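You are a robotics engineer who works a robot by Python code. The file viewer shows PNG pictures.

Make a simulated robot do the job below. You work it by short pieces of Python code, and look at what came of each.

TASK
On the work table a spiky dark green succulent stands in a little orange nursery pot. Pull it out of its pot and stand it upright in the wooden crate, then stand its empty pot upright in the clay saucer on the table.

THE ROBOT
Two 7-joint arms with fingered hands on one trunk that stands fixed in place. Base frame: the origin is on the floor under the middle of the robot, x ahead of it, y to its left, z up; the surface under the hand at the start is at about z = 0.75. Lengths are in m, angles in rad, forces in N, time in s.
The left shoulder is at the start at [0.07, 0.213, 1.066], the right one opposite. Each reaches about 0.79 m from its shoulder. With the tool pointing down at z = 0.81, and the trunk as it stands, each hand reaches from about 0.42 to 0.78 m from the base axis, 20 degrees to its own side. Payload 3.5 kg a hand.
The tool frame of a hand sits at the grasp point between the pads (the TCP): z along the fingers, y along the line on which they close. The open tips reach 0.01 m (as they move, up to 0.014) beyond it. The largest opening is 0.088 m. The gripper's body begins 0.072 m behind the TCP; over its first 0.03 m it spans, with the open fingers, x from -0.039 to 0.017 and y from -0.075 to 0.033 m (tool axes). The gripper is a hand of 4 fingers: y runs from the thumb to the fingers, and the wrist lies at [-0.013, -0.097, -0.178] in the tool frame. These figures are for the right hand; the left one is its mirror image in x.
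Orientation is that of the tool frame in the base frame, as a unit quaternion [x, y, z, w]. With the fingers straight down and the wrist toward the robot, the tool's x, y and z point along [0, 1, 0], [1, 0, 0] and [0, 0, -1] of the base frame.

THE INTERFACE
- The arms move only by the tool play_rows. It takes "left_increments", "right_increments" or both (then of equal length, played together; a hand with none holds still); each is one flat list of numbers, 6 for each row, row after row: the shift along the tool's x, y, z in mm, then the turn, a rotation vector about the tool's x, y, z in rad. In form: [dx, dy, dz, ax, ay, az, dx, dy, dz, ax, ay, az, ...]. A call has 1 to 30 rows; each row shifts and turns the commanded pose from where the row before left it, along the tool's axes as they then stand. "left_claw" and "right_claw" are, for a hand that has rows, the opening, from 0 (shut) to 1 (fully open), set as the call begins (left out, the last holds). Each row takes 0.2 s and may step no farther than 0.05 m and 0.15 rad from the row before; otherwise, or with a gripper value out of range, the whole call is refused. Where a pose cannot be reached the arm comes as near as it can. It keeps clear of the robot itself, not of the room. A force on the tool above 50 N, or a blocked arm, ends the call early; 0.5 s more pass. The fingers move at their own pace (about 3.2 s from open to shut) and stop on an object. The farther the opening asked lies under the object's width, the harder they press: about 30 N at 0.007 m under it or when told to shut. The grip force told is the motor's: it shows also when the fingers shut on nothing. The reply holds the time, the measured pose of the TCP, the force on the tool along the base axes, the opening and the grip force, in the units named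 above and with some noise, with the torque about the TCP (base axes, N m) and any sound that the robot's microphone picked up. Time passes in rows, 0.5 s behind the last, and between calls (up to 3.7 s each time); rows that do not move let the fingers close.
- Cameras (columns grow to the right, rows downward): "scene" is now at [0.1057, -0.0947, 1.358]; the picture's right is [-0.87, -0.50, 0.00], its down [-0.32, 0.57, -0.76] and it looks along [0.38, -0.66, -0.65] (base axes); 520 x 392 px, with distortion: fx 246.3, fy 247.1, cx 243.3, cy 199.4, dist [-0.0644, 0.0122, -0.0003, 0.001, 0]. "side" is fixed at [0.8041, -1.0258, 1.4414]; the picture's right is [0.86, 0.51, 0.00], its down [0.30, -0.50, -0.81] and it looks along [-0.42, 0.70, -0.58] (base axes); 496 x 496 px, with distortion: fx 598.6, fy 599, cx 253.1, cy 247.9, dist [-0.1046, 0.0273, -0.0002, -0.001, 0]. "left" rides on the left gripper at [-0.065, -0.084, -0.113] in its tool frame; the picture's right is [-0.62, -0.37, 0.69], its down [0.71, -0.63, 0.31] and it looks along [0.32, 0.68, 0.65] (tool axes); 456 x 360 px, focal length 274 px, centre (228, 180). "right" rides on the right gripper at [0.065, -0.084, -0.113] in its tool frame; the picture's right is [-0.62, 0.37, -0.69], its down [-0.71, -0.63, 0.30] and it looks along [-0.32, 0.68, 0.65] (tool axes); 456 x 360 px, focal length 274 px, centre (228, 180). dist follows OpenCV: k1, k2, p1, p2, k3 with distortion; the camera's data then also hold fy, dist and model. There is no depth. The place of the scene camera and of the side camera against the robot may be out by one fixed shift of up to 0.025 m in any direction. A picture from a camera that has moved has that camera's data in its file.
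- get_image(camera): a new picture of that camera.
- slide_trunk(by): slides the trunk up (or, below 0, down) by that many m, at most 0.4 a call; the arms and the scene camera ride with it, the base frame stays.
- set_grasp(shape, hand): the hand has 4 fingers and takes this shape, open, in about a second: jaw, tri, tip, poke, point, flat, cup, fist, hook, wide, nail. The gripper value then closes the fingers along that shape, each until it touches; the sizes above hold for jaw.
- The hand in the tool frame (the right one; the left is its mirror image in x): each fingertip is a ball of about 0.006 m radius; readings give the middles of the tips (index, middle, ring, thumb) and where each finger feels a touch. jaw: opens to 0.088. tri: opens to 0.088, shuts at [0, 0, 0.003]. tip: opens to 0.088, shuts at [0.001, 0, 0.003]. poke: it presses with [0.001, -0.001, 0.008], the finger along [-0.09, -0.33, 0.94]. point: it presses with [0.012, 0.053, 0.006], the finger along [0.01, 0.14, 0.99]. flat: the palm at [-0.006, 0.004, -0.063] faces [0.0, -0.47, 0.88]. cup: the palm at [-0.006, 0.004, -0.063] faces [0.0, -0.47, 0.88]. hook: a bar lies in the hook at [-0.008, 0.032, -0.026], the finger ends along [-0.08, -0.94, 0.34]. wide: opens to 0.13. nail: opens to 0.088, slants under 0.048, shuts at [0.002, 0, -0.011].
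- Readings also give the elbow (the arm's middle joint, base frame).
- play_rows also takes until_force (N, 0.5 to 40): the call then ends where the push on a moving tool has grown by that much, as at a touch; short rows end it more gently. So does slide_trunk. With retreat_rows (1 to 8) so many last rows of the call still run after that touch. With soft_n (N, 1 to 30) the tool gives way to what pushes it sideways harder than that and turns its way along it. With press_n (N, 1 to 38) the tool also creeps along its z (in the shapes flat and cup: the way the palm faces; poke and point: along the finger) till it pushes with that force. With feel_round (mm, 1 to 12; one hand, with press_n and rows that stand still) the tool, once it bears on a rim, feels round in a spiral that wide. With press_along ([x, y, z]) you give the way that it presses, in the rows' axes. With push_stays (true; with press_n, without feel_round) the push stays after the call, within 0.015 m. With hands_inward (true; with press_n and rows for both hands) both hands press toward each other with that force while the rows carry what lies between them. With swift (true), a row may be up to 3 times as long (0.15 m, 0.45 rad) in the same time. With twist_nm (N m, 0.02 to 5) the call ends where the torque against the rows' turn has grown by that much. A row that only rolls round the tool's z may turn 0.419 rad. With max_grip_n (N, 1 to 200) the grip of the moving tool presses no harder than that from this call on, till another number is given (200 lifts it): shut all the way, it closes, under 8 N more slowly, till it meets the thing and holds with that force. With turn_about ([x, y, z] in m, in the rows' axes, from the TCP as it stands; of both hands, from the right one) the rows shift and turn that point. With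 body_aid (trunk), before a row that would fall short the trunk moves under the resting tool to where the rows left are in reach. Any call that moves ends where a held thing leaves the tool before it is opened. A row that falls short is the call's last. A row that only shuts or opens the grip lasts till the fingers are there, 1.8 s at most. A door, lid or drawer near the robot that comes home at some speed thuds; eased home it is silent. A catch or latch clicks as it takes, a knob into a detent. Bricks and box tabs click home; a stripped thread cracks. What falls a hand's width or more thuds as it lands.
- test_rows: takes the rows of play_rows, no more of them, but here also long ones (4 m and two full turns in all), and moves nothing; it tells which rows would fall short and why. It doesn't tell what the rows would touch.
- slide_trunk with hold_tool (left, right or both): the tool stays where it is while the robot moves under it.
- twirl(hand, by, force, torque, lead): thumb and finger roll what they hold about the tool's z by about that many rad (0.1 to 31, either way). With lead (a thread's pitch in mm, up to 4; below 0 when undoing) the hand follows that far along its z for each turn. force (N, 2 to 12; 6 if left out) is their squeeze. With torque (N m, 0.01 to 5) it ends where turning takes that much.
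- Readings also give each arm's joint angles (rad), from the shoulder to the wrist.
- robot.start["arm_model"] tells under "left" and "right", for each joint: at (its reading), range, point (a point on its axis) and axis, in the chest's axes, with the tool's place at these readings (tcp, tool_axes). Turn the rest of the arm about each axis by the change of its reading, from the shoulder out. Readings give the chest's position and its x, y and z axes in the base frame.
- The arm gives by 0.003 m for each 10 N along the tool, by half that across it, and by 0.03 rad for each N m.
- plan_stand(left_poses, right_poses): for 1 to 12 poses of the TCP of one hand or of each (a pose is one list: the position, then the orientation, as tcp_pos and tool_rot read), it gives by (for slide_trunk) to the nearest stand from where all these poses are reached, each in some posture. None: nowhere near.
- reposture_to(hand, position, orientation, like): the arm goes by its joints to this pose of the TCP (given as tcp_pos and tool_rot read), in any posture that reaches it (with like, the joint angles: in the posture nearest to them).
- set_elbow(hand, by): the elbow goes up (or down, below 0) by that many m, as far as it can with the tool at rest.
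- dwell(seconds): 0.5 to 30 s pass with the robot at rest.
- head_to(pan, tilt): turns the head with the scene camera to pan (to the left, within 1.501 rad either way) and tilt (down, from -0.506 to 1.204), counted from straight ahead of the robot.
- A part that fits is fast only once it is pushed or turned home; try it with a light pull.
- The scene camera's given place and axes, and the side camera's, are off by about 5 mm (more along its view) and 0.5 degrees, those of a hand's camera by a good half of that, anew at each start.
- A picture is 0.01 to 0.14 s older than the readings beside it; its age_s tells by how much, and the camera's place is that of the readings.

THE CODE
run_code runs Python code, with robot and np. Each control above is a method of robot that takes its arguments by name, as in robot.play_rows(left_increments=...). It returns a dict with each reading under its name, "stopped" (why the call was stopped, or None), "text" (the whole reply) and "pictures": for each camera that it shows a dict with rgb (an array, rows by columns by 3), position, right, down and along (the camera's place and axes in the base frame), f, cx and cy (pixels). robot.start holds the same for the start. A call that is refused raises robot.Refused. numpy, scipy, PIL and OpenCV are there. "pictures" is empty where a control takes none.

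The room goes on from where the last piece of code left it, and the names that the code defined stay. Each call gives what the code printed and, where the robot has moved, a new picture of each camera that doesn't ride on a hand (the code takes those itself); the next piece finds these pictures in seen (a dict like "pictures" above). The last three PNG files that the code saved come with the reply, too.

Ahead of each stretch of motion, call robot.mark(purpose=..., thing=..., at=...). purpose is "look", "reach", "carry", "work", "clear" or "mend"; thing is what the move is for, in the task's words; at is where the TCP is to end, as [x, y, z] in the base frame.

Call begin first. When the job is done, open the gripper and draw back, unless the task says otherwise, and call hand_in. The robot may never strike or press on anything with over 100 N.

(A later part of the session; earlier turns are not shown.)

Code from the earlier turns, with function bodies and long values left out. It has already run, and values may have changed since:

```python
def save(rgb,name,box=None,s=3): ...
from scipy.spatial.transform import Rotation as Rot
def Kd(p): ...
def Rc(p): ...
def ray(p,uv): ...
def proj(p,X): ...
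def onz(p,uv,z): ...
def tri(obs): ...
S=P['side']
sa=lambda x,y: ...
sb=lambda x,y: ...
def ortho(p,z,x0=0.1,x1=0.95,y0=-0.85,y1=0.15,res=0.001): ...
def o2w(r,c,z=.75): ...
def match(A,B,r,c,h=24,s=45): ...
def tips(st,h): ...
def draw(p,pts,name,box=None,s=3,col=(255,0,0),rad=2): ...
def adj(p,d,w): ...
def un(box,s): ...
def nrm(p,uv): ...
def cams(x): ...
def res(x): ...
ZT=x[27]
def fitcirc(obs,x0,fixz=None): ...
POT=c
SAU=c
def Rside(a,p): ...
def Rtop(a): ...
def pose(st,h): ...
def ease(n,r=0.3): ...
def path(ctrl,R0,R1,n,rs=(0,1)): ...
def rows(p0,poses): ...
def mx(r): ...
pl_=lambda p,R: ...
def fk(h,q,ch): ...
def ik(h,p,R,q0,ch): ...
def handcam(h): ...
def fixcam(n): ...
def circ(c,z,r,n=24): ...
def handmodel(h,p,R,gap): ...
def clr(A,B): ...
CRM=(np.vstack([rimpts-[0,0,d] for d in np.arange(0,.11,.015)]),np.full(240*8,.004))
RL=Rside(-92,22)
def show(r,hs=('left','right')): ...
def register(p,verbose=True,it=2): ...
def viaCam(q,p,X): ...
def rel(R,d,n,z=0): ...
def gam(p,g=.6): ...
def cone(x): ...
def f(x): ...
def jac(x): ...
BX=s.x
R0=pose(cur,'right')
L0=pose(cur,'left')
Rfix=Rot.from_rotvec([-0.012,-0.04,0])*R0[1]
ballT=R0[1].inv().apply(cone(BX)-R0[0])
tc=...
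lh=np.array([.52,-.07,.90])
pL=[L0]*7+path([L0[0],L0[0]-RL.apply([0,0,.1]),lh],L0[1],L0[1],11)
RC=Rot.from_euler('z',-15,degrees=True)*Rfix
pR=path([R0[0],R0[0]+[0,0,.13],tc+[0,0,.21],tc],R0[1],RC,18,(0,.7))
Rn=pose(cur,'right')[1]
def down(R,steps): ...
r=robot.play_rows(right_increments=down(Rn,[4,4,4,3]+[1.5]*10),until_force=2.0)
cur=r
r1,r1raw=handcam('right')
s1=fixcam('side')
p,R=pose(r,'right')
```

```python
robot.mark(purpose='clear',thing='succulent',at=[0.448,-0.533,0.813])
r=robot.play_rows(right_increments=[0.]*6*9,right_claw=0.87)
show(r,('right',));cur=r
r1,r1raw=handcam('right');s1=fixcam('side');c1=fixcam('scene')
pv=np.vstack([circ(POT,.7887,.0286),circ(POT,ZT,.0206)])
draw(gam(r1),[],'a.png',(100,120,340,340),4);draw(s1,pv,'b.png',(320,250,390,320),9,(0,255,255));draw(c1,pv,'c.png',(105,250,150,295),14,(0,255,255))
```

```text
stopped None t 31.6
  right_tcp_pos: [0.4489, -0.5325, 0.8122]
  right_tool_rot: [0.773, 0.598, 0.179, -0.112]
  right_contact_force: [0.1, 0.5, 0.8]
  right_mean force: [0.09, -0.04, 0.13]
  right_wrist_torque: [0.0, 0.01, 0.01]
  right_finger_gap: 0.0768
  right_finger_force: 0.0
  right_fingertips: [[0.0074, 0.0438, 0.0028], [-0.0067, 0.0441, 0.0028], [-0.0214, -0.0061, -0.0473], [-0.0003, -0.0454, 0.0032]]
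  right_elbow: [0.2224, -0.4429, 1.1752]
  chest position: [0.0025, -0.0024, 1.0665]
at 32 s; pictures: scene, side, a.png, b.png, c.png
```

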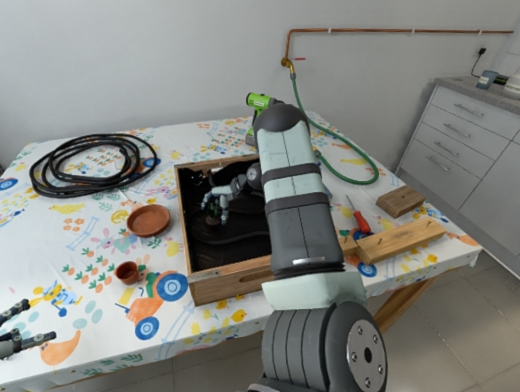

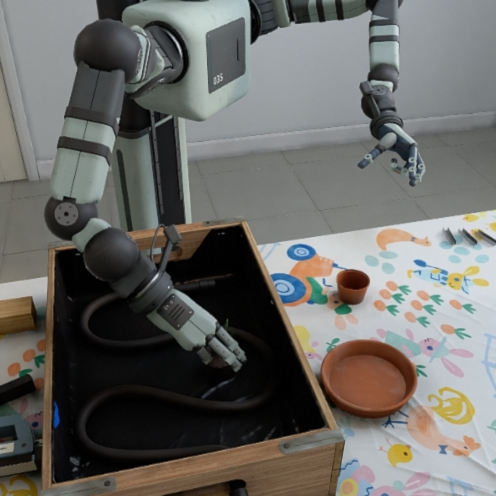

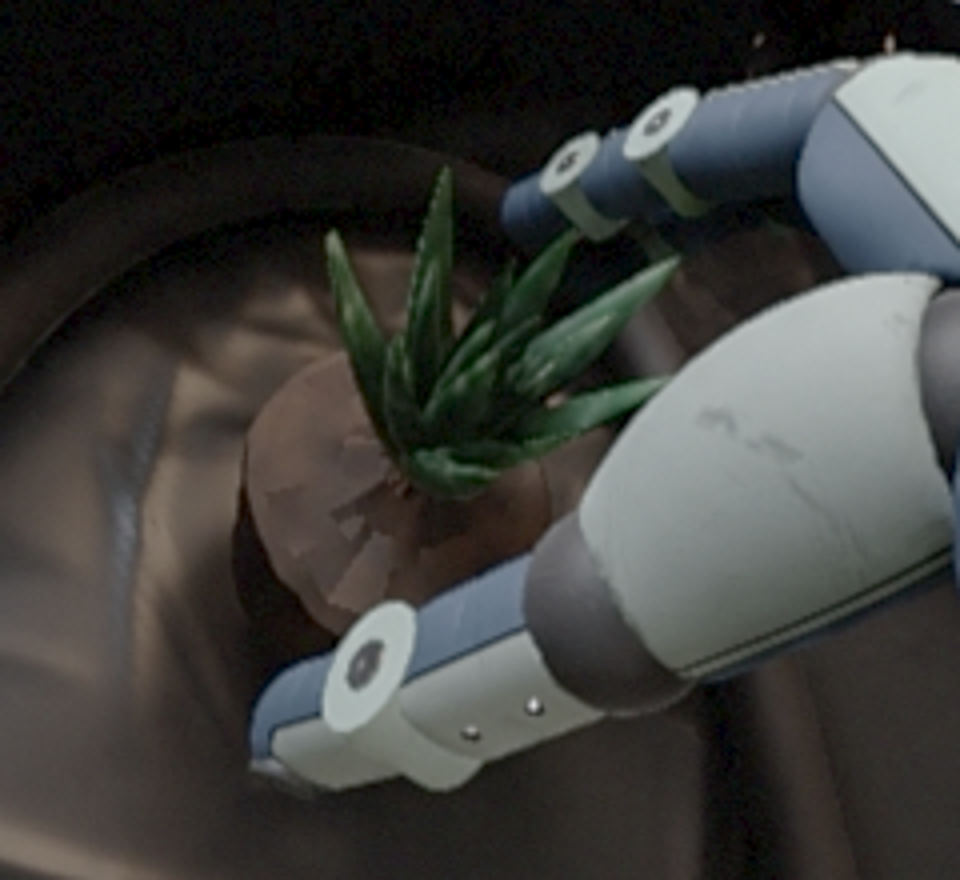

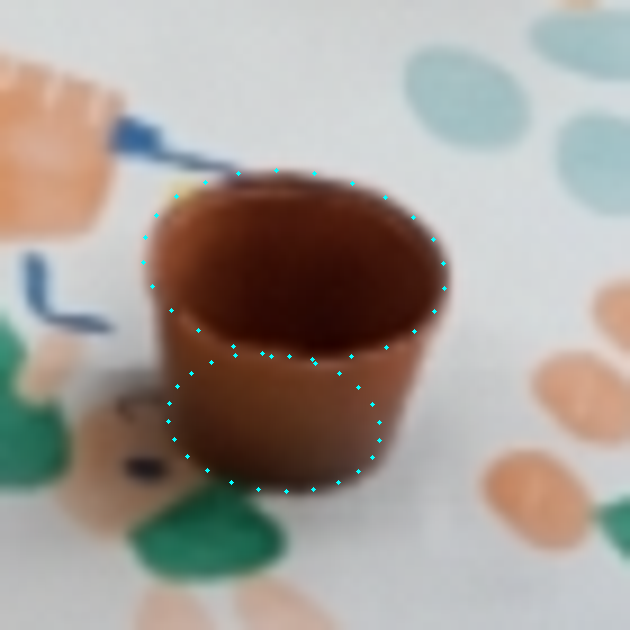

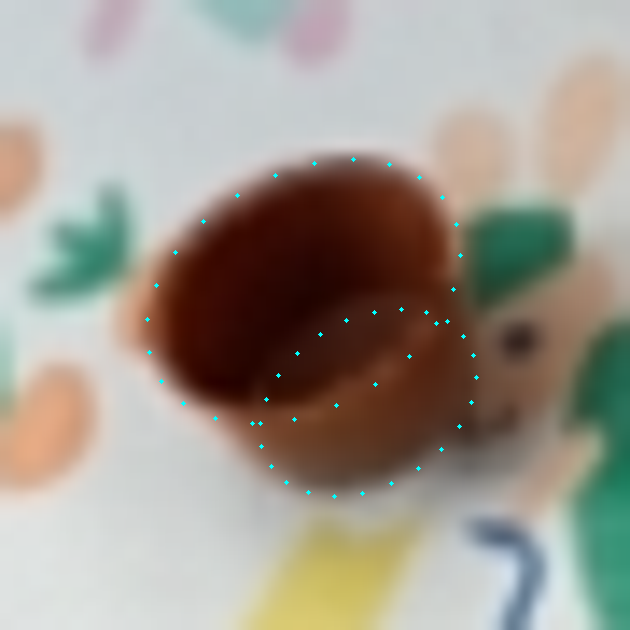

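```python
R0=pose(cur,'right');L0=pose(cur,'left')
PLc=np.array([.447,-.529,0])
PLM=(np.vstack([circ(PLc,z,rr_) for z,rr_ in [(.81,.01),(.825,.019),(.846,.029),(.86,.01)]]),np.zeros(96))
RP=Rtop(-15);gp=np.array([.5455,-.262,.782]);pp=gp+[0,0,.035]
pR=path([R0[0],R0[0]-R0[1].apply([0,0,.13]),np.array([.47,-.47,.98]),pp+[0,0,.17],pp],R0[1],RP,15,(.15,.8))
LM=handmodel('left',*L0,.088)
for b in pR+[(gp,RP)]:
    B=handmodel('right',*b,.077);print(b[0],'plant %.3f crate %.3f left %.3f'%(clr(B,PLM),clr(B,CRM),clr(B,LM)))
RS=Rtop(-35);ts=np.array([.6475,-.4365,.805])
pS=path([gp,gp+[0,0,.07],ts+[0,0,.06],ts],RP,RS,12)
print(min(clr(handmodel('right',*b,.077),CRM) for b in pS+[(ts-[0,0,.02],RS)]),mx(rows(R0,pR)))
print(robot.test_rows(right_increments=rows(R0,pR+[(gp,RP)]+pS+[(ts-[0,0,.02],RS)]))['text'])
```

```text
[ 0.448  -0.5351  0.8185] plant 0.001 crate 0.063 left 0.417
[ 0.4458 -0.5408  0.8375] plant 0.008 crate 0.068 left 0.426
[ 0.445  -0.5427  0.8677] plant 0.015 crate 0.070 left 0.433
[ 0.4494 -0.5297  0.9019] plant 0.041 crate 0.066 left 0.424
[ 0.4594 -0.5014  0.9276] plant 0.067 crate 0.062 left 0.398
[ 0.4717 -0.4668  0.9425] plant 0.095 crate 0.063 left 0.363
[ 0.4849 -0.43    0.9495] plant 0.121 crate 0.069 left 0.325
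[ 0.4983 -0.3926  0.9496] plant 0.148 crate 0.068 left 0.285
[ 0.5116 -0.3558  0.9428] plant 0.175 crate 0.075 left 0.244
[ 0.5241 -0.3212  0.9279] plant 0.197 crate 0.088 left 0.200
[ 0.5347 -0.2917  0.9037] plant 0.215 crate 0.102 left 0.155
[ 0.5417 -0.2724  0.8727] plant 0.224 crate 0.116 left 0.120
[ 0.5447 -0.2641  0.8437] plant 0.227 crate 0.118 left 0.097
[ 0.5455 -0.2621  0.8239] plant 0.224 crate 0.107 left 0.085
[ 0.5455 -0.262   0.817 ] plant 0.223 crate 0.102 left 0.082
[ 0.5455 -0.262   0.782 ] plant 0.212 crate 0.084 left 0.073
0.055868664586177605 (np.float64(39.71754275774845), np.float64(0.05568855534743626))
every row is in reach
right fingertips at the last pose, as now bent (base frame): [[0.687, -0.458, 0.784], [0.679, -0.469, 0.784], [0.63, -0.452, 0.834], [0.611, -0.412, 0.784]]
at 32 s; pictures: scene, side
```

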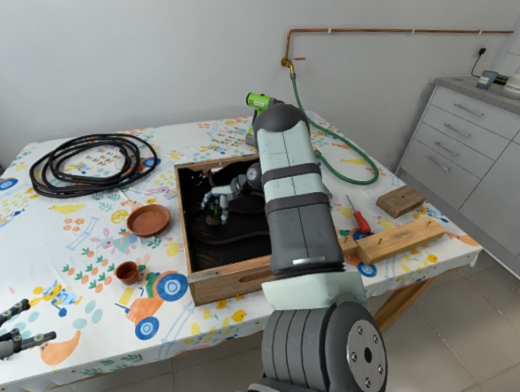

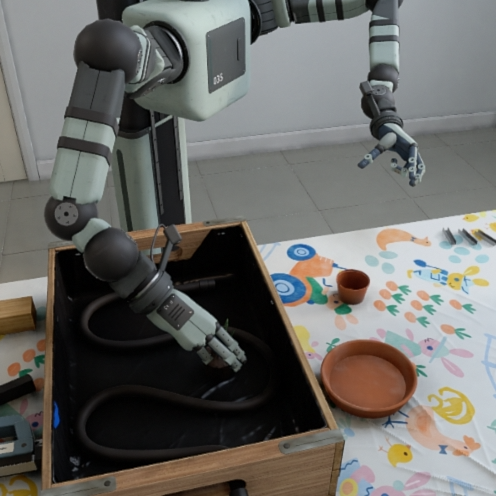

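```python
pR=path([R0[0],R0[0]+R0[1].apply([-.025,0,-.135]),np.array([.47,-.47,.985]),pp+[0,0,.17],pp],R0[1],RP,17,(.17,.8))
robot.mark(purpose='reach',thing='empty orange nursery pot',at=[float(v) for v in gp])
r=robot.play_rows(right_increments=rows(R0,pR))
show(r,('right',));cur=r
r1,r1raw=handcam('right');s1=fixcam('side');rq=register(r1raw)
draw(rq,pv,'a.png',None,2.5,(0,255,255));draw(s1,np.vstack([pv,tips(r,'right')]),'b.png',(300,210,410,320),8,(0,255,255));draw(gam(s1),[],'c.png',(160,290,280,410),7)
```

```text
stopped None t 35.9
  right_tcp_pos: [0.5458, -0.2609, 0.819]
  right_tool_rot: [0.793, 0.609, 0.0, -0.001]
  right_contact_force: [-0.1, -0.2, -0.5]
  right_wrist_torque: [0.02, 0.01, 0.03]
  right_finger_gap: 0.0768
  right_finger_force: 0.2
  right_fingertips: [[0.0074, 0.0438, 0.0028], [-0.0067, 0.0441, 0.0028], [-0.0214, -0.0061, -0.0473], [-0.0003, -0.0454, 0.0032]]
  right_elbow: [0.3021, -0.1661, 1.2409]
  chest position: [0.0028, -0.0004, 1.0663]
reg 277 [-0.0034  0.0047  0.0036  0.002   0.0025 -0.0023] 0.0707077743941511
at 36 s; pictures: scene, side, a.png, b.png, c.png
```

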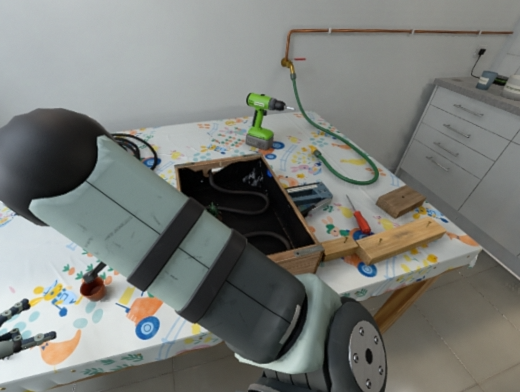

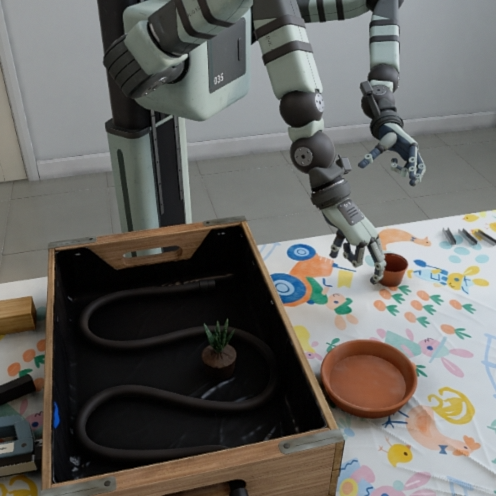

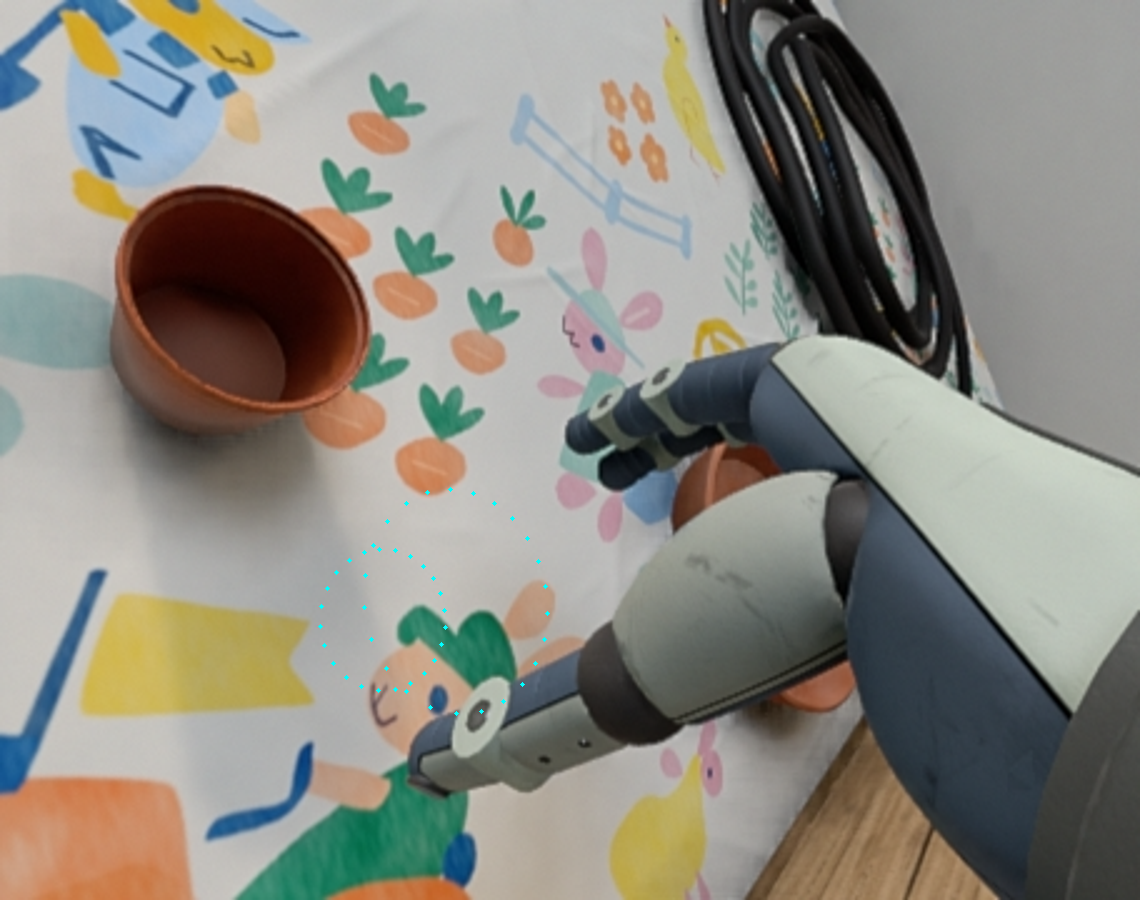

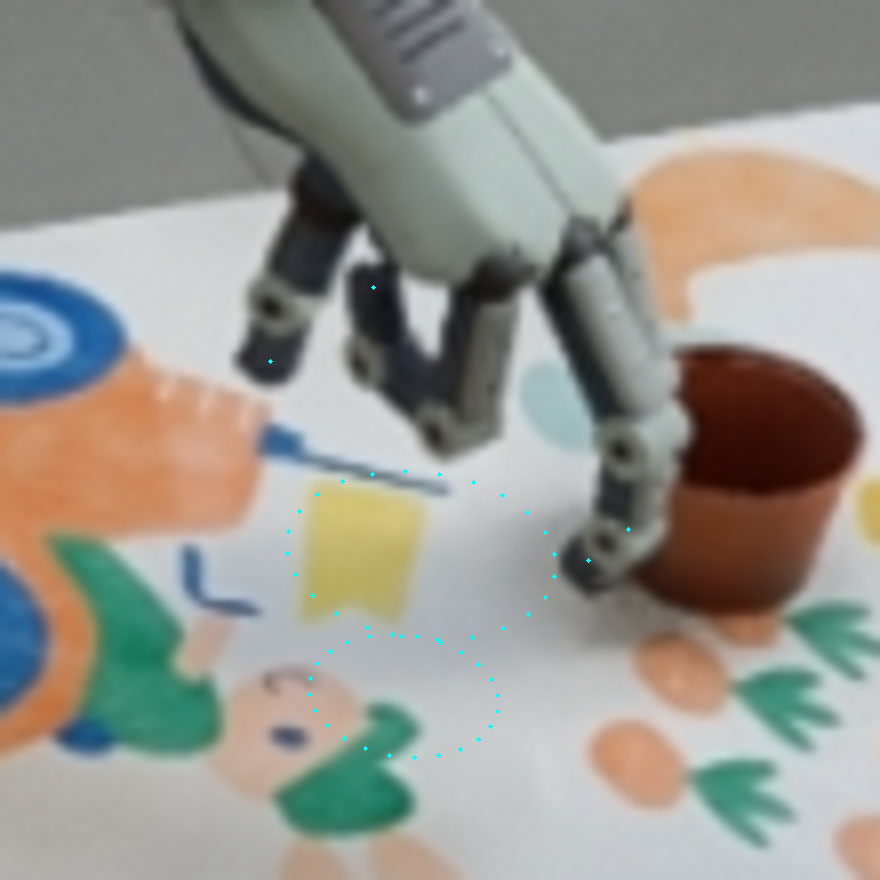

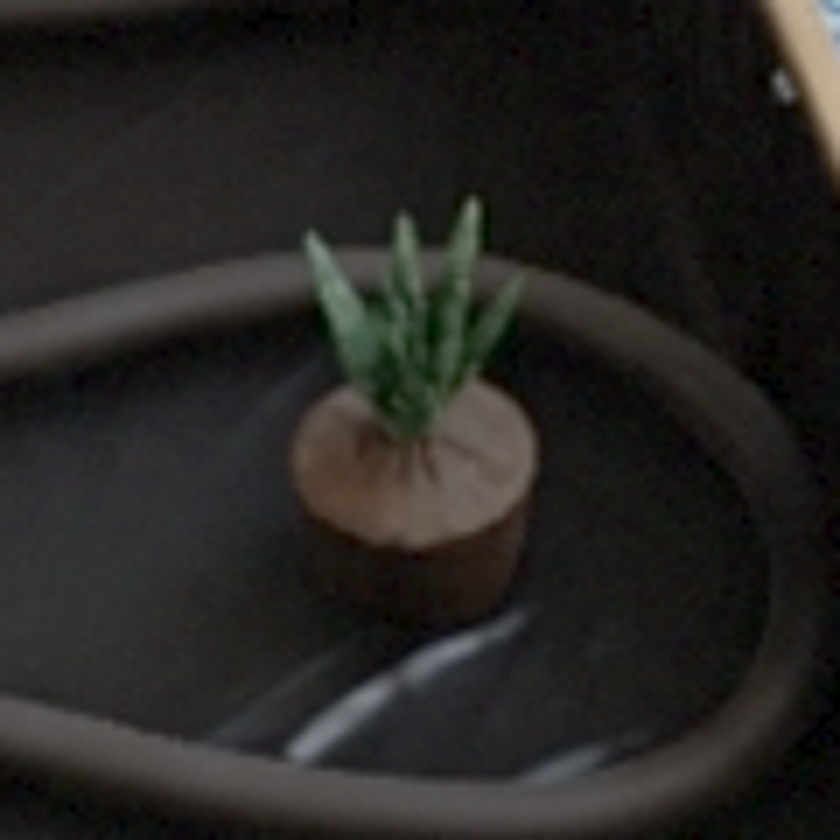

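```python
u25=un((0,0),2.5);u8=un((300,210),8)
rim=[(rq,u25(*u)) for u in [(114,270),(128,225),(165,193),(210,184),(270,198),(325,235),(360,285),(371,330),(358,375),(320,405),(270,413),(210,395),(155,352)]]+[(s1,u8(*u)) for u in [(720,340),(800,360),(850,400),(864,435),(840,480),(760,503)]]
c,e=fitcirc(rim,[.58,-.18,.789,.0286]);print(c,e);c,e=fitcirc(rim,[.58,-.18,.789,.0286],.7887);print(c,e);POT2=c.copy()
s2=fixcam('side');r2,r2raw=handcam('right')
pv=np.vstack([circ(POT2,.7887,.0286),circ(POT2,ZT,.0206)])
draw(s2,np.vstack([pv,circ(SAU,SAU[2],SAU[3],40)]),'a.png',(300,210,496,430),5,(0,255,255))
q=dict(rq);q['rgb']=r2['rgb'];draw(q,pv,'b.png',(20,50,200,200),5,(0,255,255))
d=np.abs(np.asarray(s2['rgb']).astype(int)-np.asarray(S['rgb']).astype(int)).clip(0,85)*3;save(d,'c.png',None,2)
print(cur['text'])
```

```text
[ 0.5863 -0.1824  0.7889  0.0293] 0.00032464966265800723
[ 0.5863 -0.1823  0.789   0.0293] 0.000352675498356797
clock: 35.9
left_tcp_pos: [0.5194, -0.0686, 0.9]
left_tool_rot: [0.598, 0.576, -0.4, 0.389]
left_contact_force: [0.3, 0.0, 0.2]
left_wrist_torque: [-0.02, 0.0, -0.05]
left_finger_gap: 0.088
left_finger_force: 0.1
left_shape: tri
left_fingertips: [[-0.0077, 0.0488, 0.0025], [0.0083, 0.0502, 0.0041], [0.0215, -0.0058, -0.0472], [-0.0003, -0.05, 0.0013]]
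left_joint angles: [1.84, 0.478, 0.794, 1.897, -0.347, 0.382, -0.082]
left_elbow: [0.3369, 0.3295, 1.1193]
right_tcp_pos: [0.5458, -0.2609, 0.819]
right_tool_rot: [0.793, 0.609, 0.0, -0.001]
right_contact_force: [-0.1, -0.2, -0.5]
right_wrist_torque: [0.02, 0.01, 0.03]
right_finger_gap: 0.0768
right_finger_force: 0.2
right_shape: tri
right_fingertips: [[0.0074, 0.0438, 0.0028], [-0.0067, 0.0441, 0.0028], [-0.0214, -0.0061, -0.0473], [-0.0003, -0.0454, 0.0032]]
right_joint angles: [2.314, -0.192, -0.295, 1.929, -0.166, 0.213, 0.328]
right_elbow: [0.3021, -0.1661, 1.2409]
right joints allow a turn about the tool's z of: [0.524, -2.094]
trunk travel left (down, up): [-0.63, 0.21]
chest position: [0.0028, -0.0004, 1.0663]
chest axes: [[1.0, 0.0, -0.0036], [0.0, 1.0, -0.0001], [0.0036, 0.0001, 1.0]]
head pan, tilt: [-1.052, 0.707]
at 36 s; pictures: a.png, b.png, c.png
```

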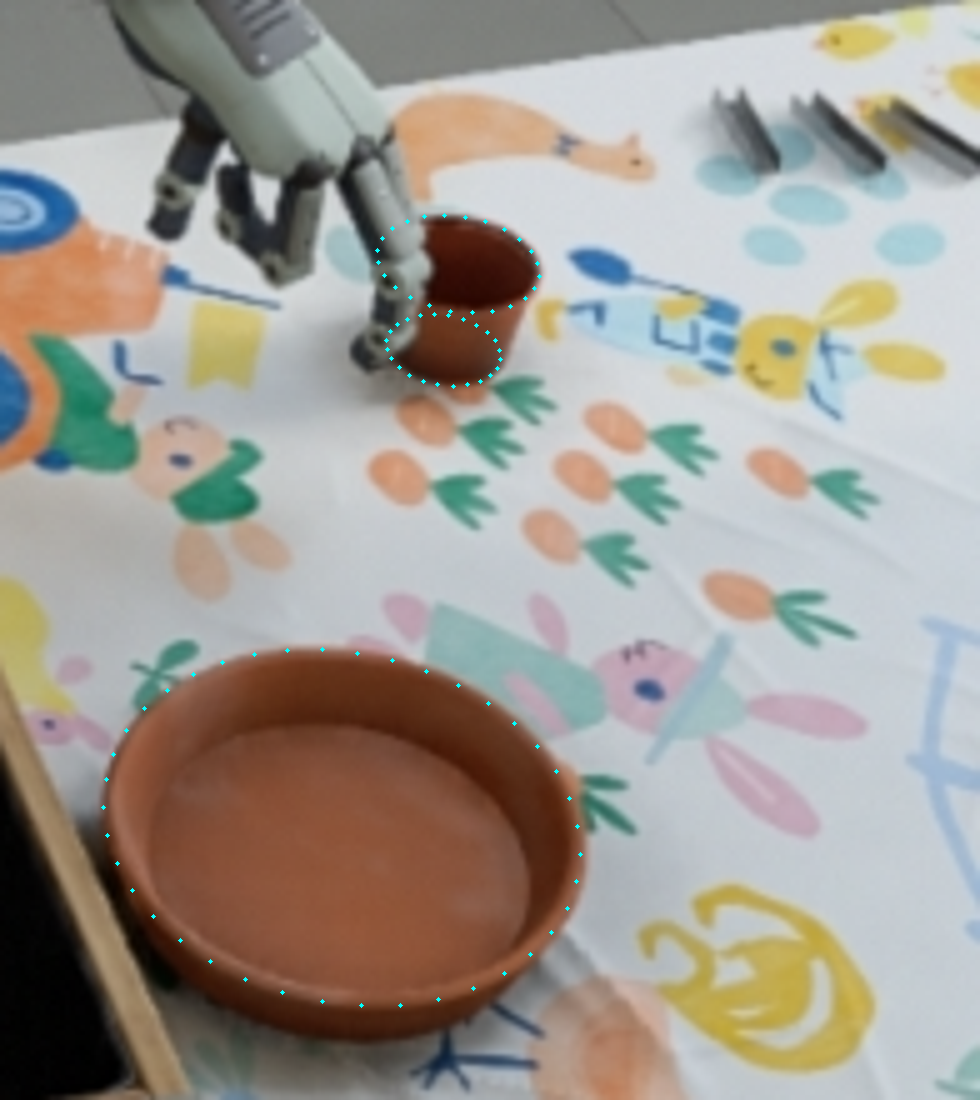

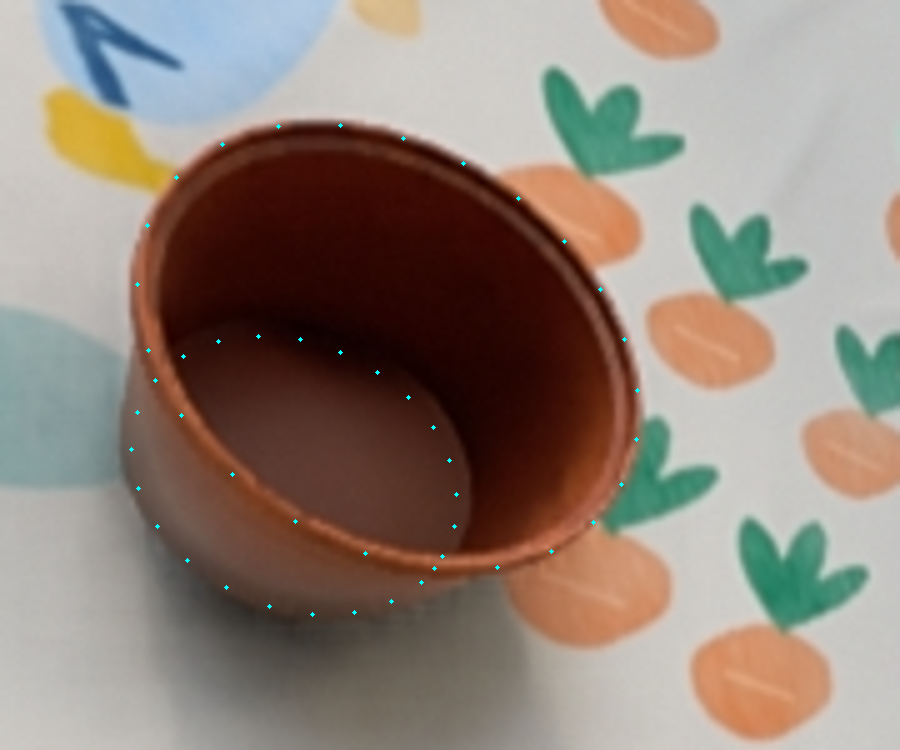

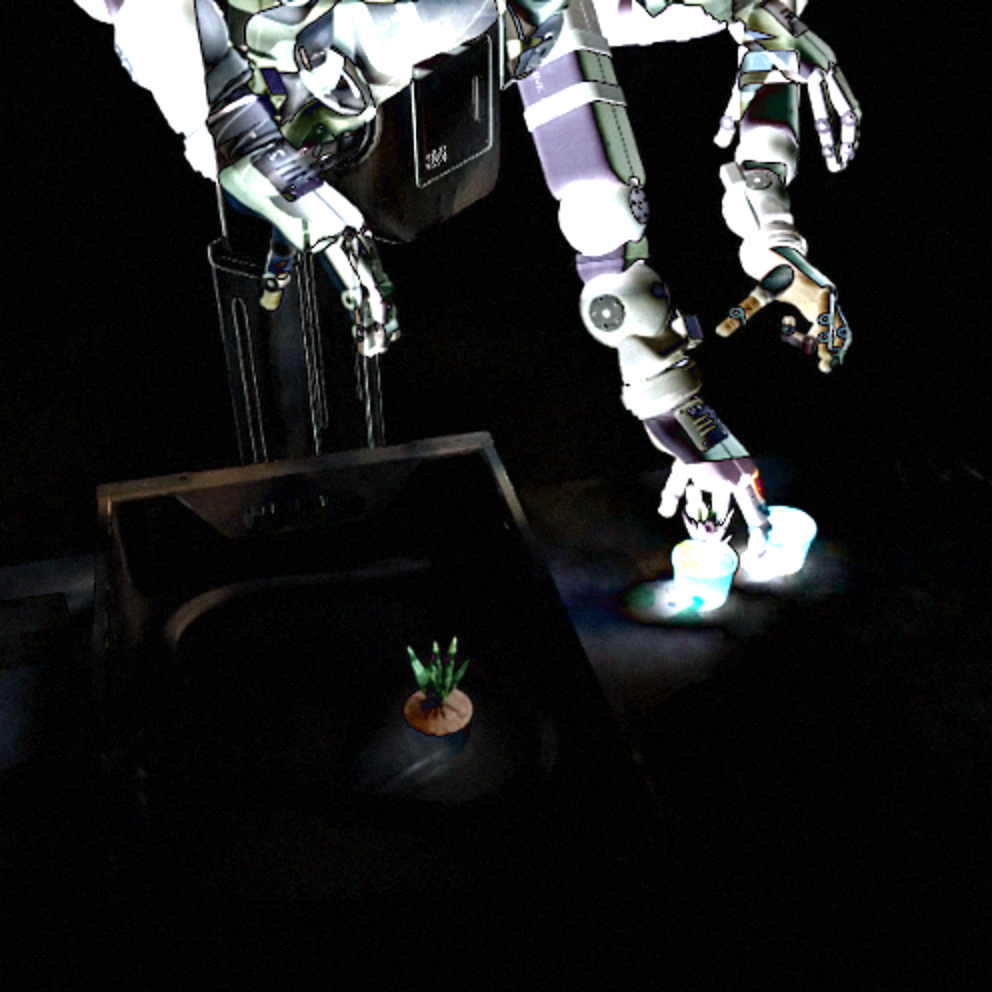

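```python
R0=pose(cur,'right');L0=pose(cur,'left');LM=handmodel('left',*L0,.088)
RP=Rtop(20);gp=np.array([.5863,-.1832,.782]);pp=gp+[0,0,.026]
pR=path([R0[0],np.array([.575,-.205,.83]),pp+[0,0,.02],pp],R0[1],RP,8,(0,.85))
cl=min(clr(handmodel('right',*b,.077),LM) for b in pR+[(gp,RP)]);cp=min(clr(handmodel('right',*b,.077),(pv,np.zeros(len(pv)))) for b in pR)
t=robot.test_rows(right_increments=rows(R0,pR+[(gp,RP)]))['text'];print(cl,cp,mx(rows(R0,pR)),t)
assert cl>.035 and cp>.008 and t.startswith('every row')
robot.mark(purpose='reach',thing='empty orange nursery pot',at=[float(v) for v in gp])
r=robot.play_rows(right_increments=rows(R0,pR))
show(r,('right',));cur=r
r1,r1raw=handcam('right');s1=fixcam('side');rq=register(r1raw)
draw(rq,pv,'a.png',None,2.5,(0,255,255));draw(s1,np.vstack([pv,tips(r,'right')]),'b.png',(340,190,450,300),8,(0,255,255))
```

```text
0.052782133206379346 0.01531560449212847 (np.float64(15.46381108752915), np.float64(0.11381824154273425)) every row is in reach
right fingertips at the last pose, as now bent (base frame): [[0.625, -0.164, 0.779], [0.63, -0.177, 0.779], [0.588, -0.207, 0.829], [0.544, -0.2, 0.779]]
stopped None t 37.9
  right_tcp_pos: [0.586, -0.1854, 0.8098]
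  right_tool_rot: [0.575, 0.818, -0.002, 0.001]
  right_contact_force: [0.5, 0.5, -0.1]
  right_wrist_torque: [0.01, -0.01, 0.0]
  right_finger_gap: 0.0768
  right_finger_force: 0.1
  right_fingertips: [[0.0074, 0.0438, 0.0028], [-0.0067, 0.0441, 0.0028], [-0.0214, -0.0061, -0.0473], [-0.0003, -0.0454, 0.0032]]
  right_elbow: [0.3224, -0.1836, 1.2171]
  chest position: [0.003, -0.0004, 1.0663]
reg 171 [-0.0027  0.0007  0.0033 -0.0001  0.0019  0.0006] 0.16107131820919562
at 38 s; pictures: scene, side, a.png, b.png
```

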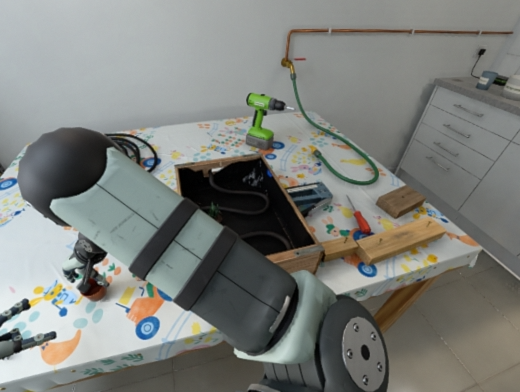

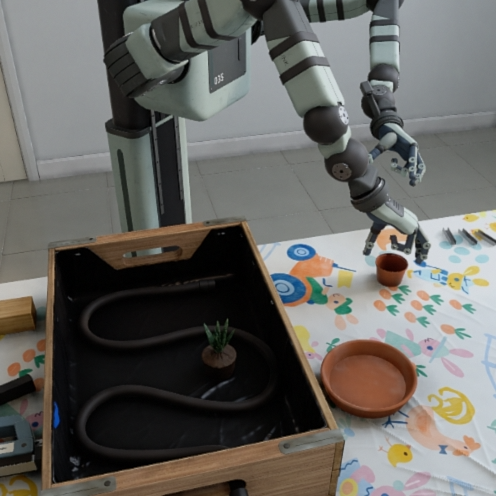

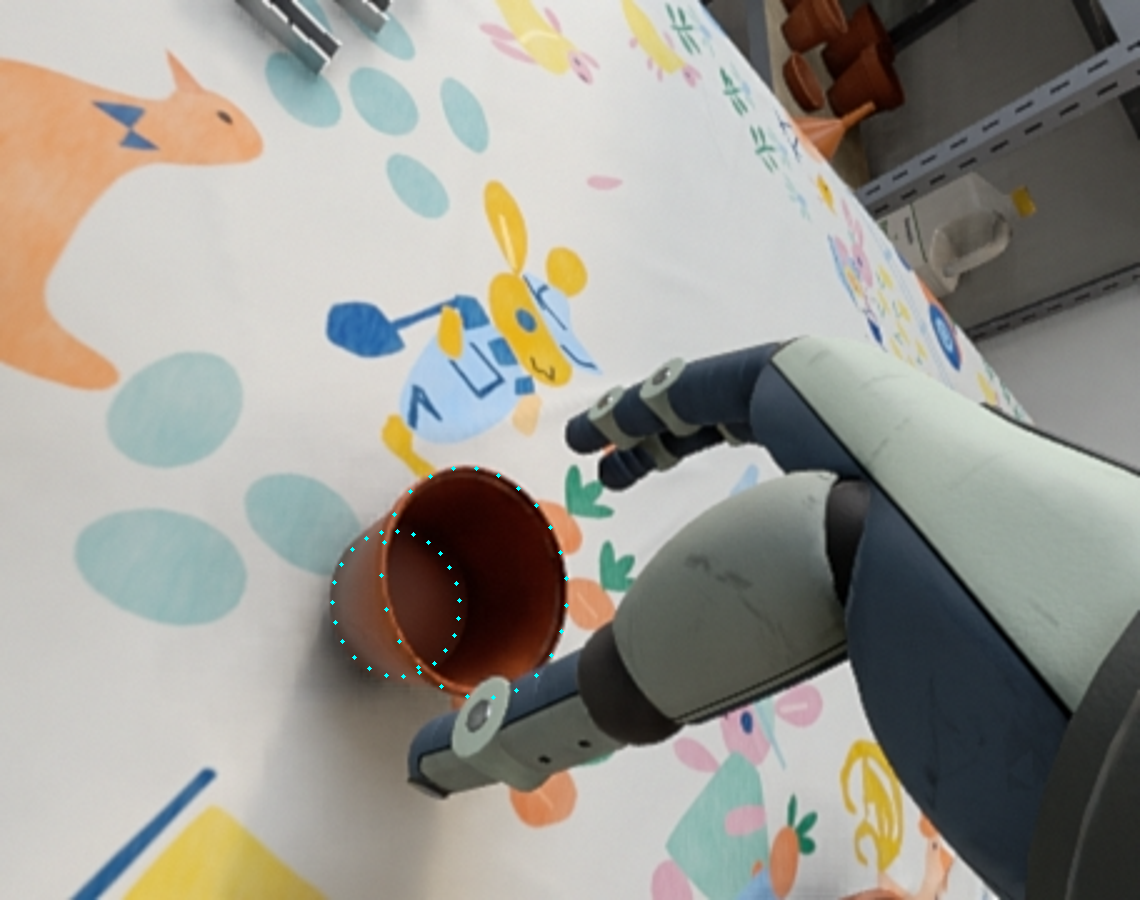

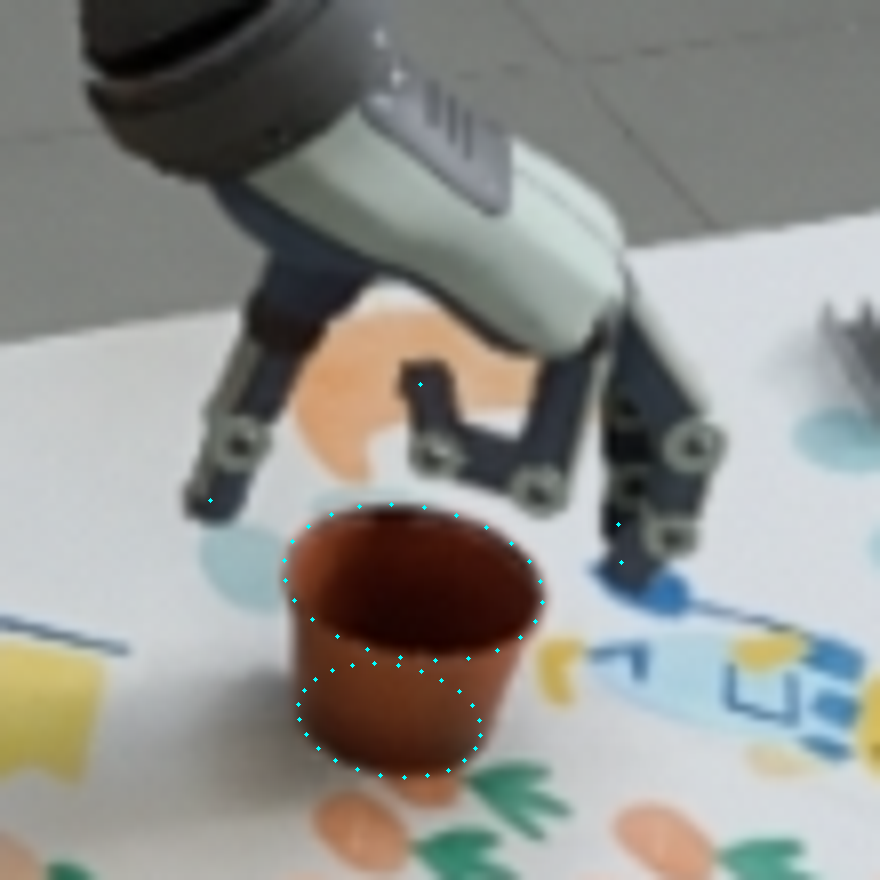

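```python
R0=pose(cur,'right')
r=robot.play_rows(right_increments=rows(R0,path([R0[0],gp],R0[1],RP,5)),right_claw=0.78)
print(r['right_tcp_pos'],r['stopped'])
r=robot.play_rows(right_increments=[0.]*6*6,right_claw=0.0,max_grip_n=8)
show(r,('right',));cur=r
r1,r1raw=handcam('right');s1=fixcam('side');rq=register(r1raw)
draw(rq,pv,'a.png',None,2.5,(0,255,255));draw(s1,np.vstack([pv,tips(r,'right')]),'b.png',(340,190,450,300),8,(0,255,255))
```

```text
[0.5865, -0.1818, 0.7806] None
stopped None t 41.7
  right_tcp_pos: [0.5863, -0.1815, 0.7809]
  right_tool_rot: [0.576, 0.818, 0.002, -0.001]
  right_contact_force: [0.8, 1.6, 0.3]
  right_mean force: [-0.09, -0.03, 0.15]
  right_wrist_torque: [-0.01, -0.04, -0.01]
  right_finger_gap: 0.0461
  right_finger_force: 7.9
  right_fingertips: [[0.0074, 0.0238, 0.0024], [-0.007, 0.0245, 0.003], [-0.021, -0.0063, -0.0534], [0.0006, -0.0342, 0.003]]
  right_touch: [[0.0063, 0.0211, 0.0034], [-0.0046, 0.021, 0.0015], -, [0.0007, -0.0296, -0.0002]]
  right_elbow: [0.3357, -0.1837, 1.197]
  chest position: [0.003, -0.0004, 1.0663]
reg 142 [-0.0047  0.0005  0.0035 -0.001  -0.0001 -0.0011] 0.16329461748401997
at 42 s; pictures: scene, side, a.png, b.png
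```

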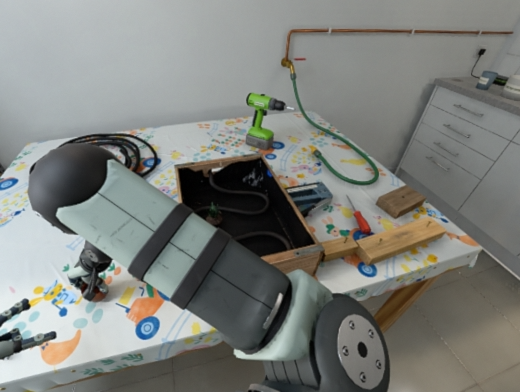

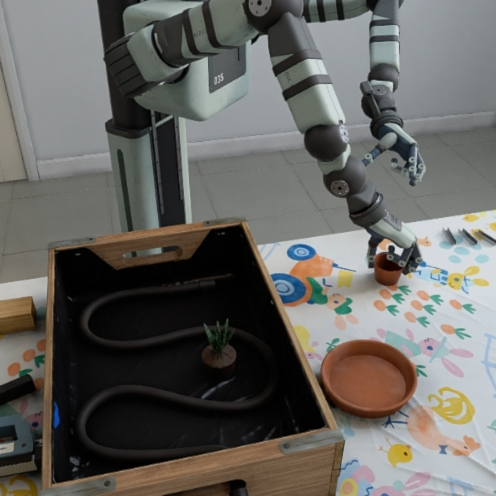

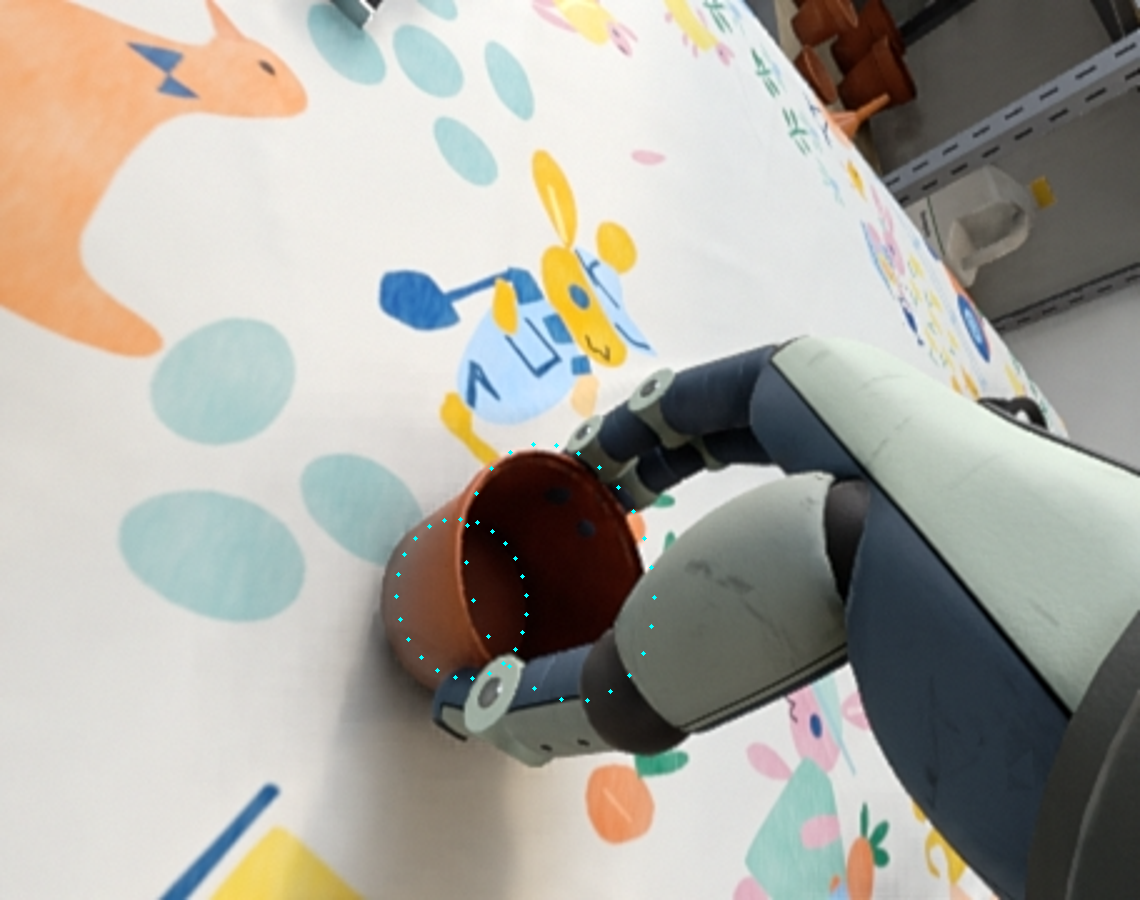

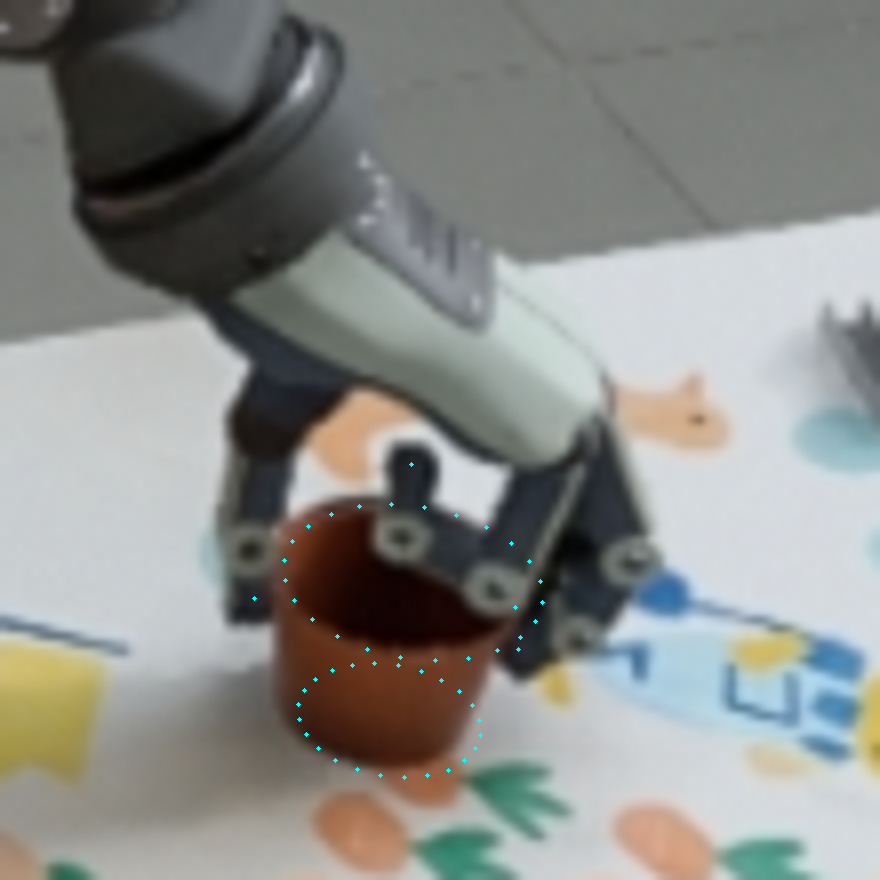

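```python
R0=pose(cur,'right');RS=Rtop(-25)
ts=np.array([.647,-.437,.807])+RS.apply([0,.005,0])
pS=path([R0[0],R0[0]+[0,0,.085],ts+[0,0,.085],ts],R0[1],RS,15,(.08,.85))
potT=R0[1].inv().apply(pv-[.0047,.0017,0]-R0[0])
SM=(circ(SAU,.777,.067,80),np.full(80,.003))
cs=min(clr((b[0]+b[1].apply(potT),np.zeros(48)),SM) for b in pS);cc=min(clr(handmodel('right',*b,.077),CRM) for b in pS+[(ts-[0,0,.022],RS)])
t=robot.test_rows(right_increments=rows(R0,pS+[(ts-[0,0,.022],RS)]))['text'];print(cs,cc,mx(rows(R0,pS)),t)
assert cs>.025 and cc>.035 and t.startswith('every row')
robot.mark(purpose='carry',thing='empty orange nursery pot',at=[float(ts[0]),float(ts[1]),0.79])
r=robot.play_rows(right_increments=rows(R0,pS))
show(r,('right',));cur=r
r1,r1raw=handcam('right');s1=fixcam('side');p,R=pose(r,'right')
pm=np.vstack([p+R.apply(potT),circ(SAU,SAU[2],SAU[3],40)])
draw(r1,pm,'a.png',None,2.5,(0,255,255));draw(s1,pm,'b.png',(305,300,430,425),8,(0,255,255))
```

```text
0.03961552019070107 0.04882379066777498 (np.float64(27.385357348639744), np.float64(0.0861606760228221)) every row is in reach
right fingertips at the last pose, as now bent (base frame): [[0.678, -0.444, 0.782], [0.673, -0.457, 0.782], [0.639, -0.457, 0.838], [0.623, -0.426, 0.782]]
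stopped None t 45.9
  right_tcp_pos: [0.6537, -0.4396, 0.8078]
  right_tool_rot: [0.841, 0.541, -0.001, 0.0]
  right_contact_force: [-0.1, -0.2, 0.7]
  right_wrist_torque: [0.0, 0.01, -0.03]
  right_finger_gap: 0.0458
  right_finger_force: 8.0
  right_fingertips: [[0.0074, 0.0238, 0.0024], [-0.007, 0.0245, 0.003], [-0.0209, -0.0037, -0.0551], [0.0006, -0.0342, 0.003]]
  right_touch: [[0.0058, 0.0202, 0.0037], [-0.0043, 0.0204, 0.0023], -, [0.0008, -0.0304, -0.0011]]
  right_elbow: [0.3425, -0.2884, 1.1516]
  chest position: [0.0045, -0.0004, 1.067]
at 46 s; pictures: scene, side, a.png, b.png
```

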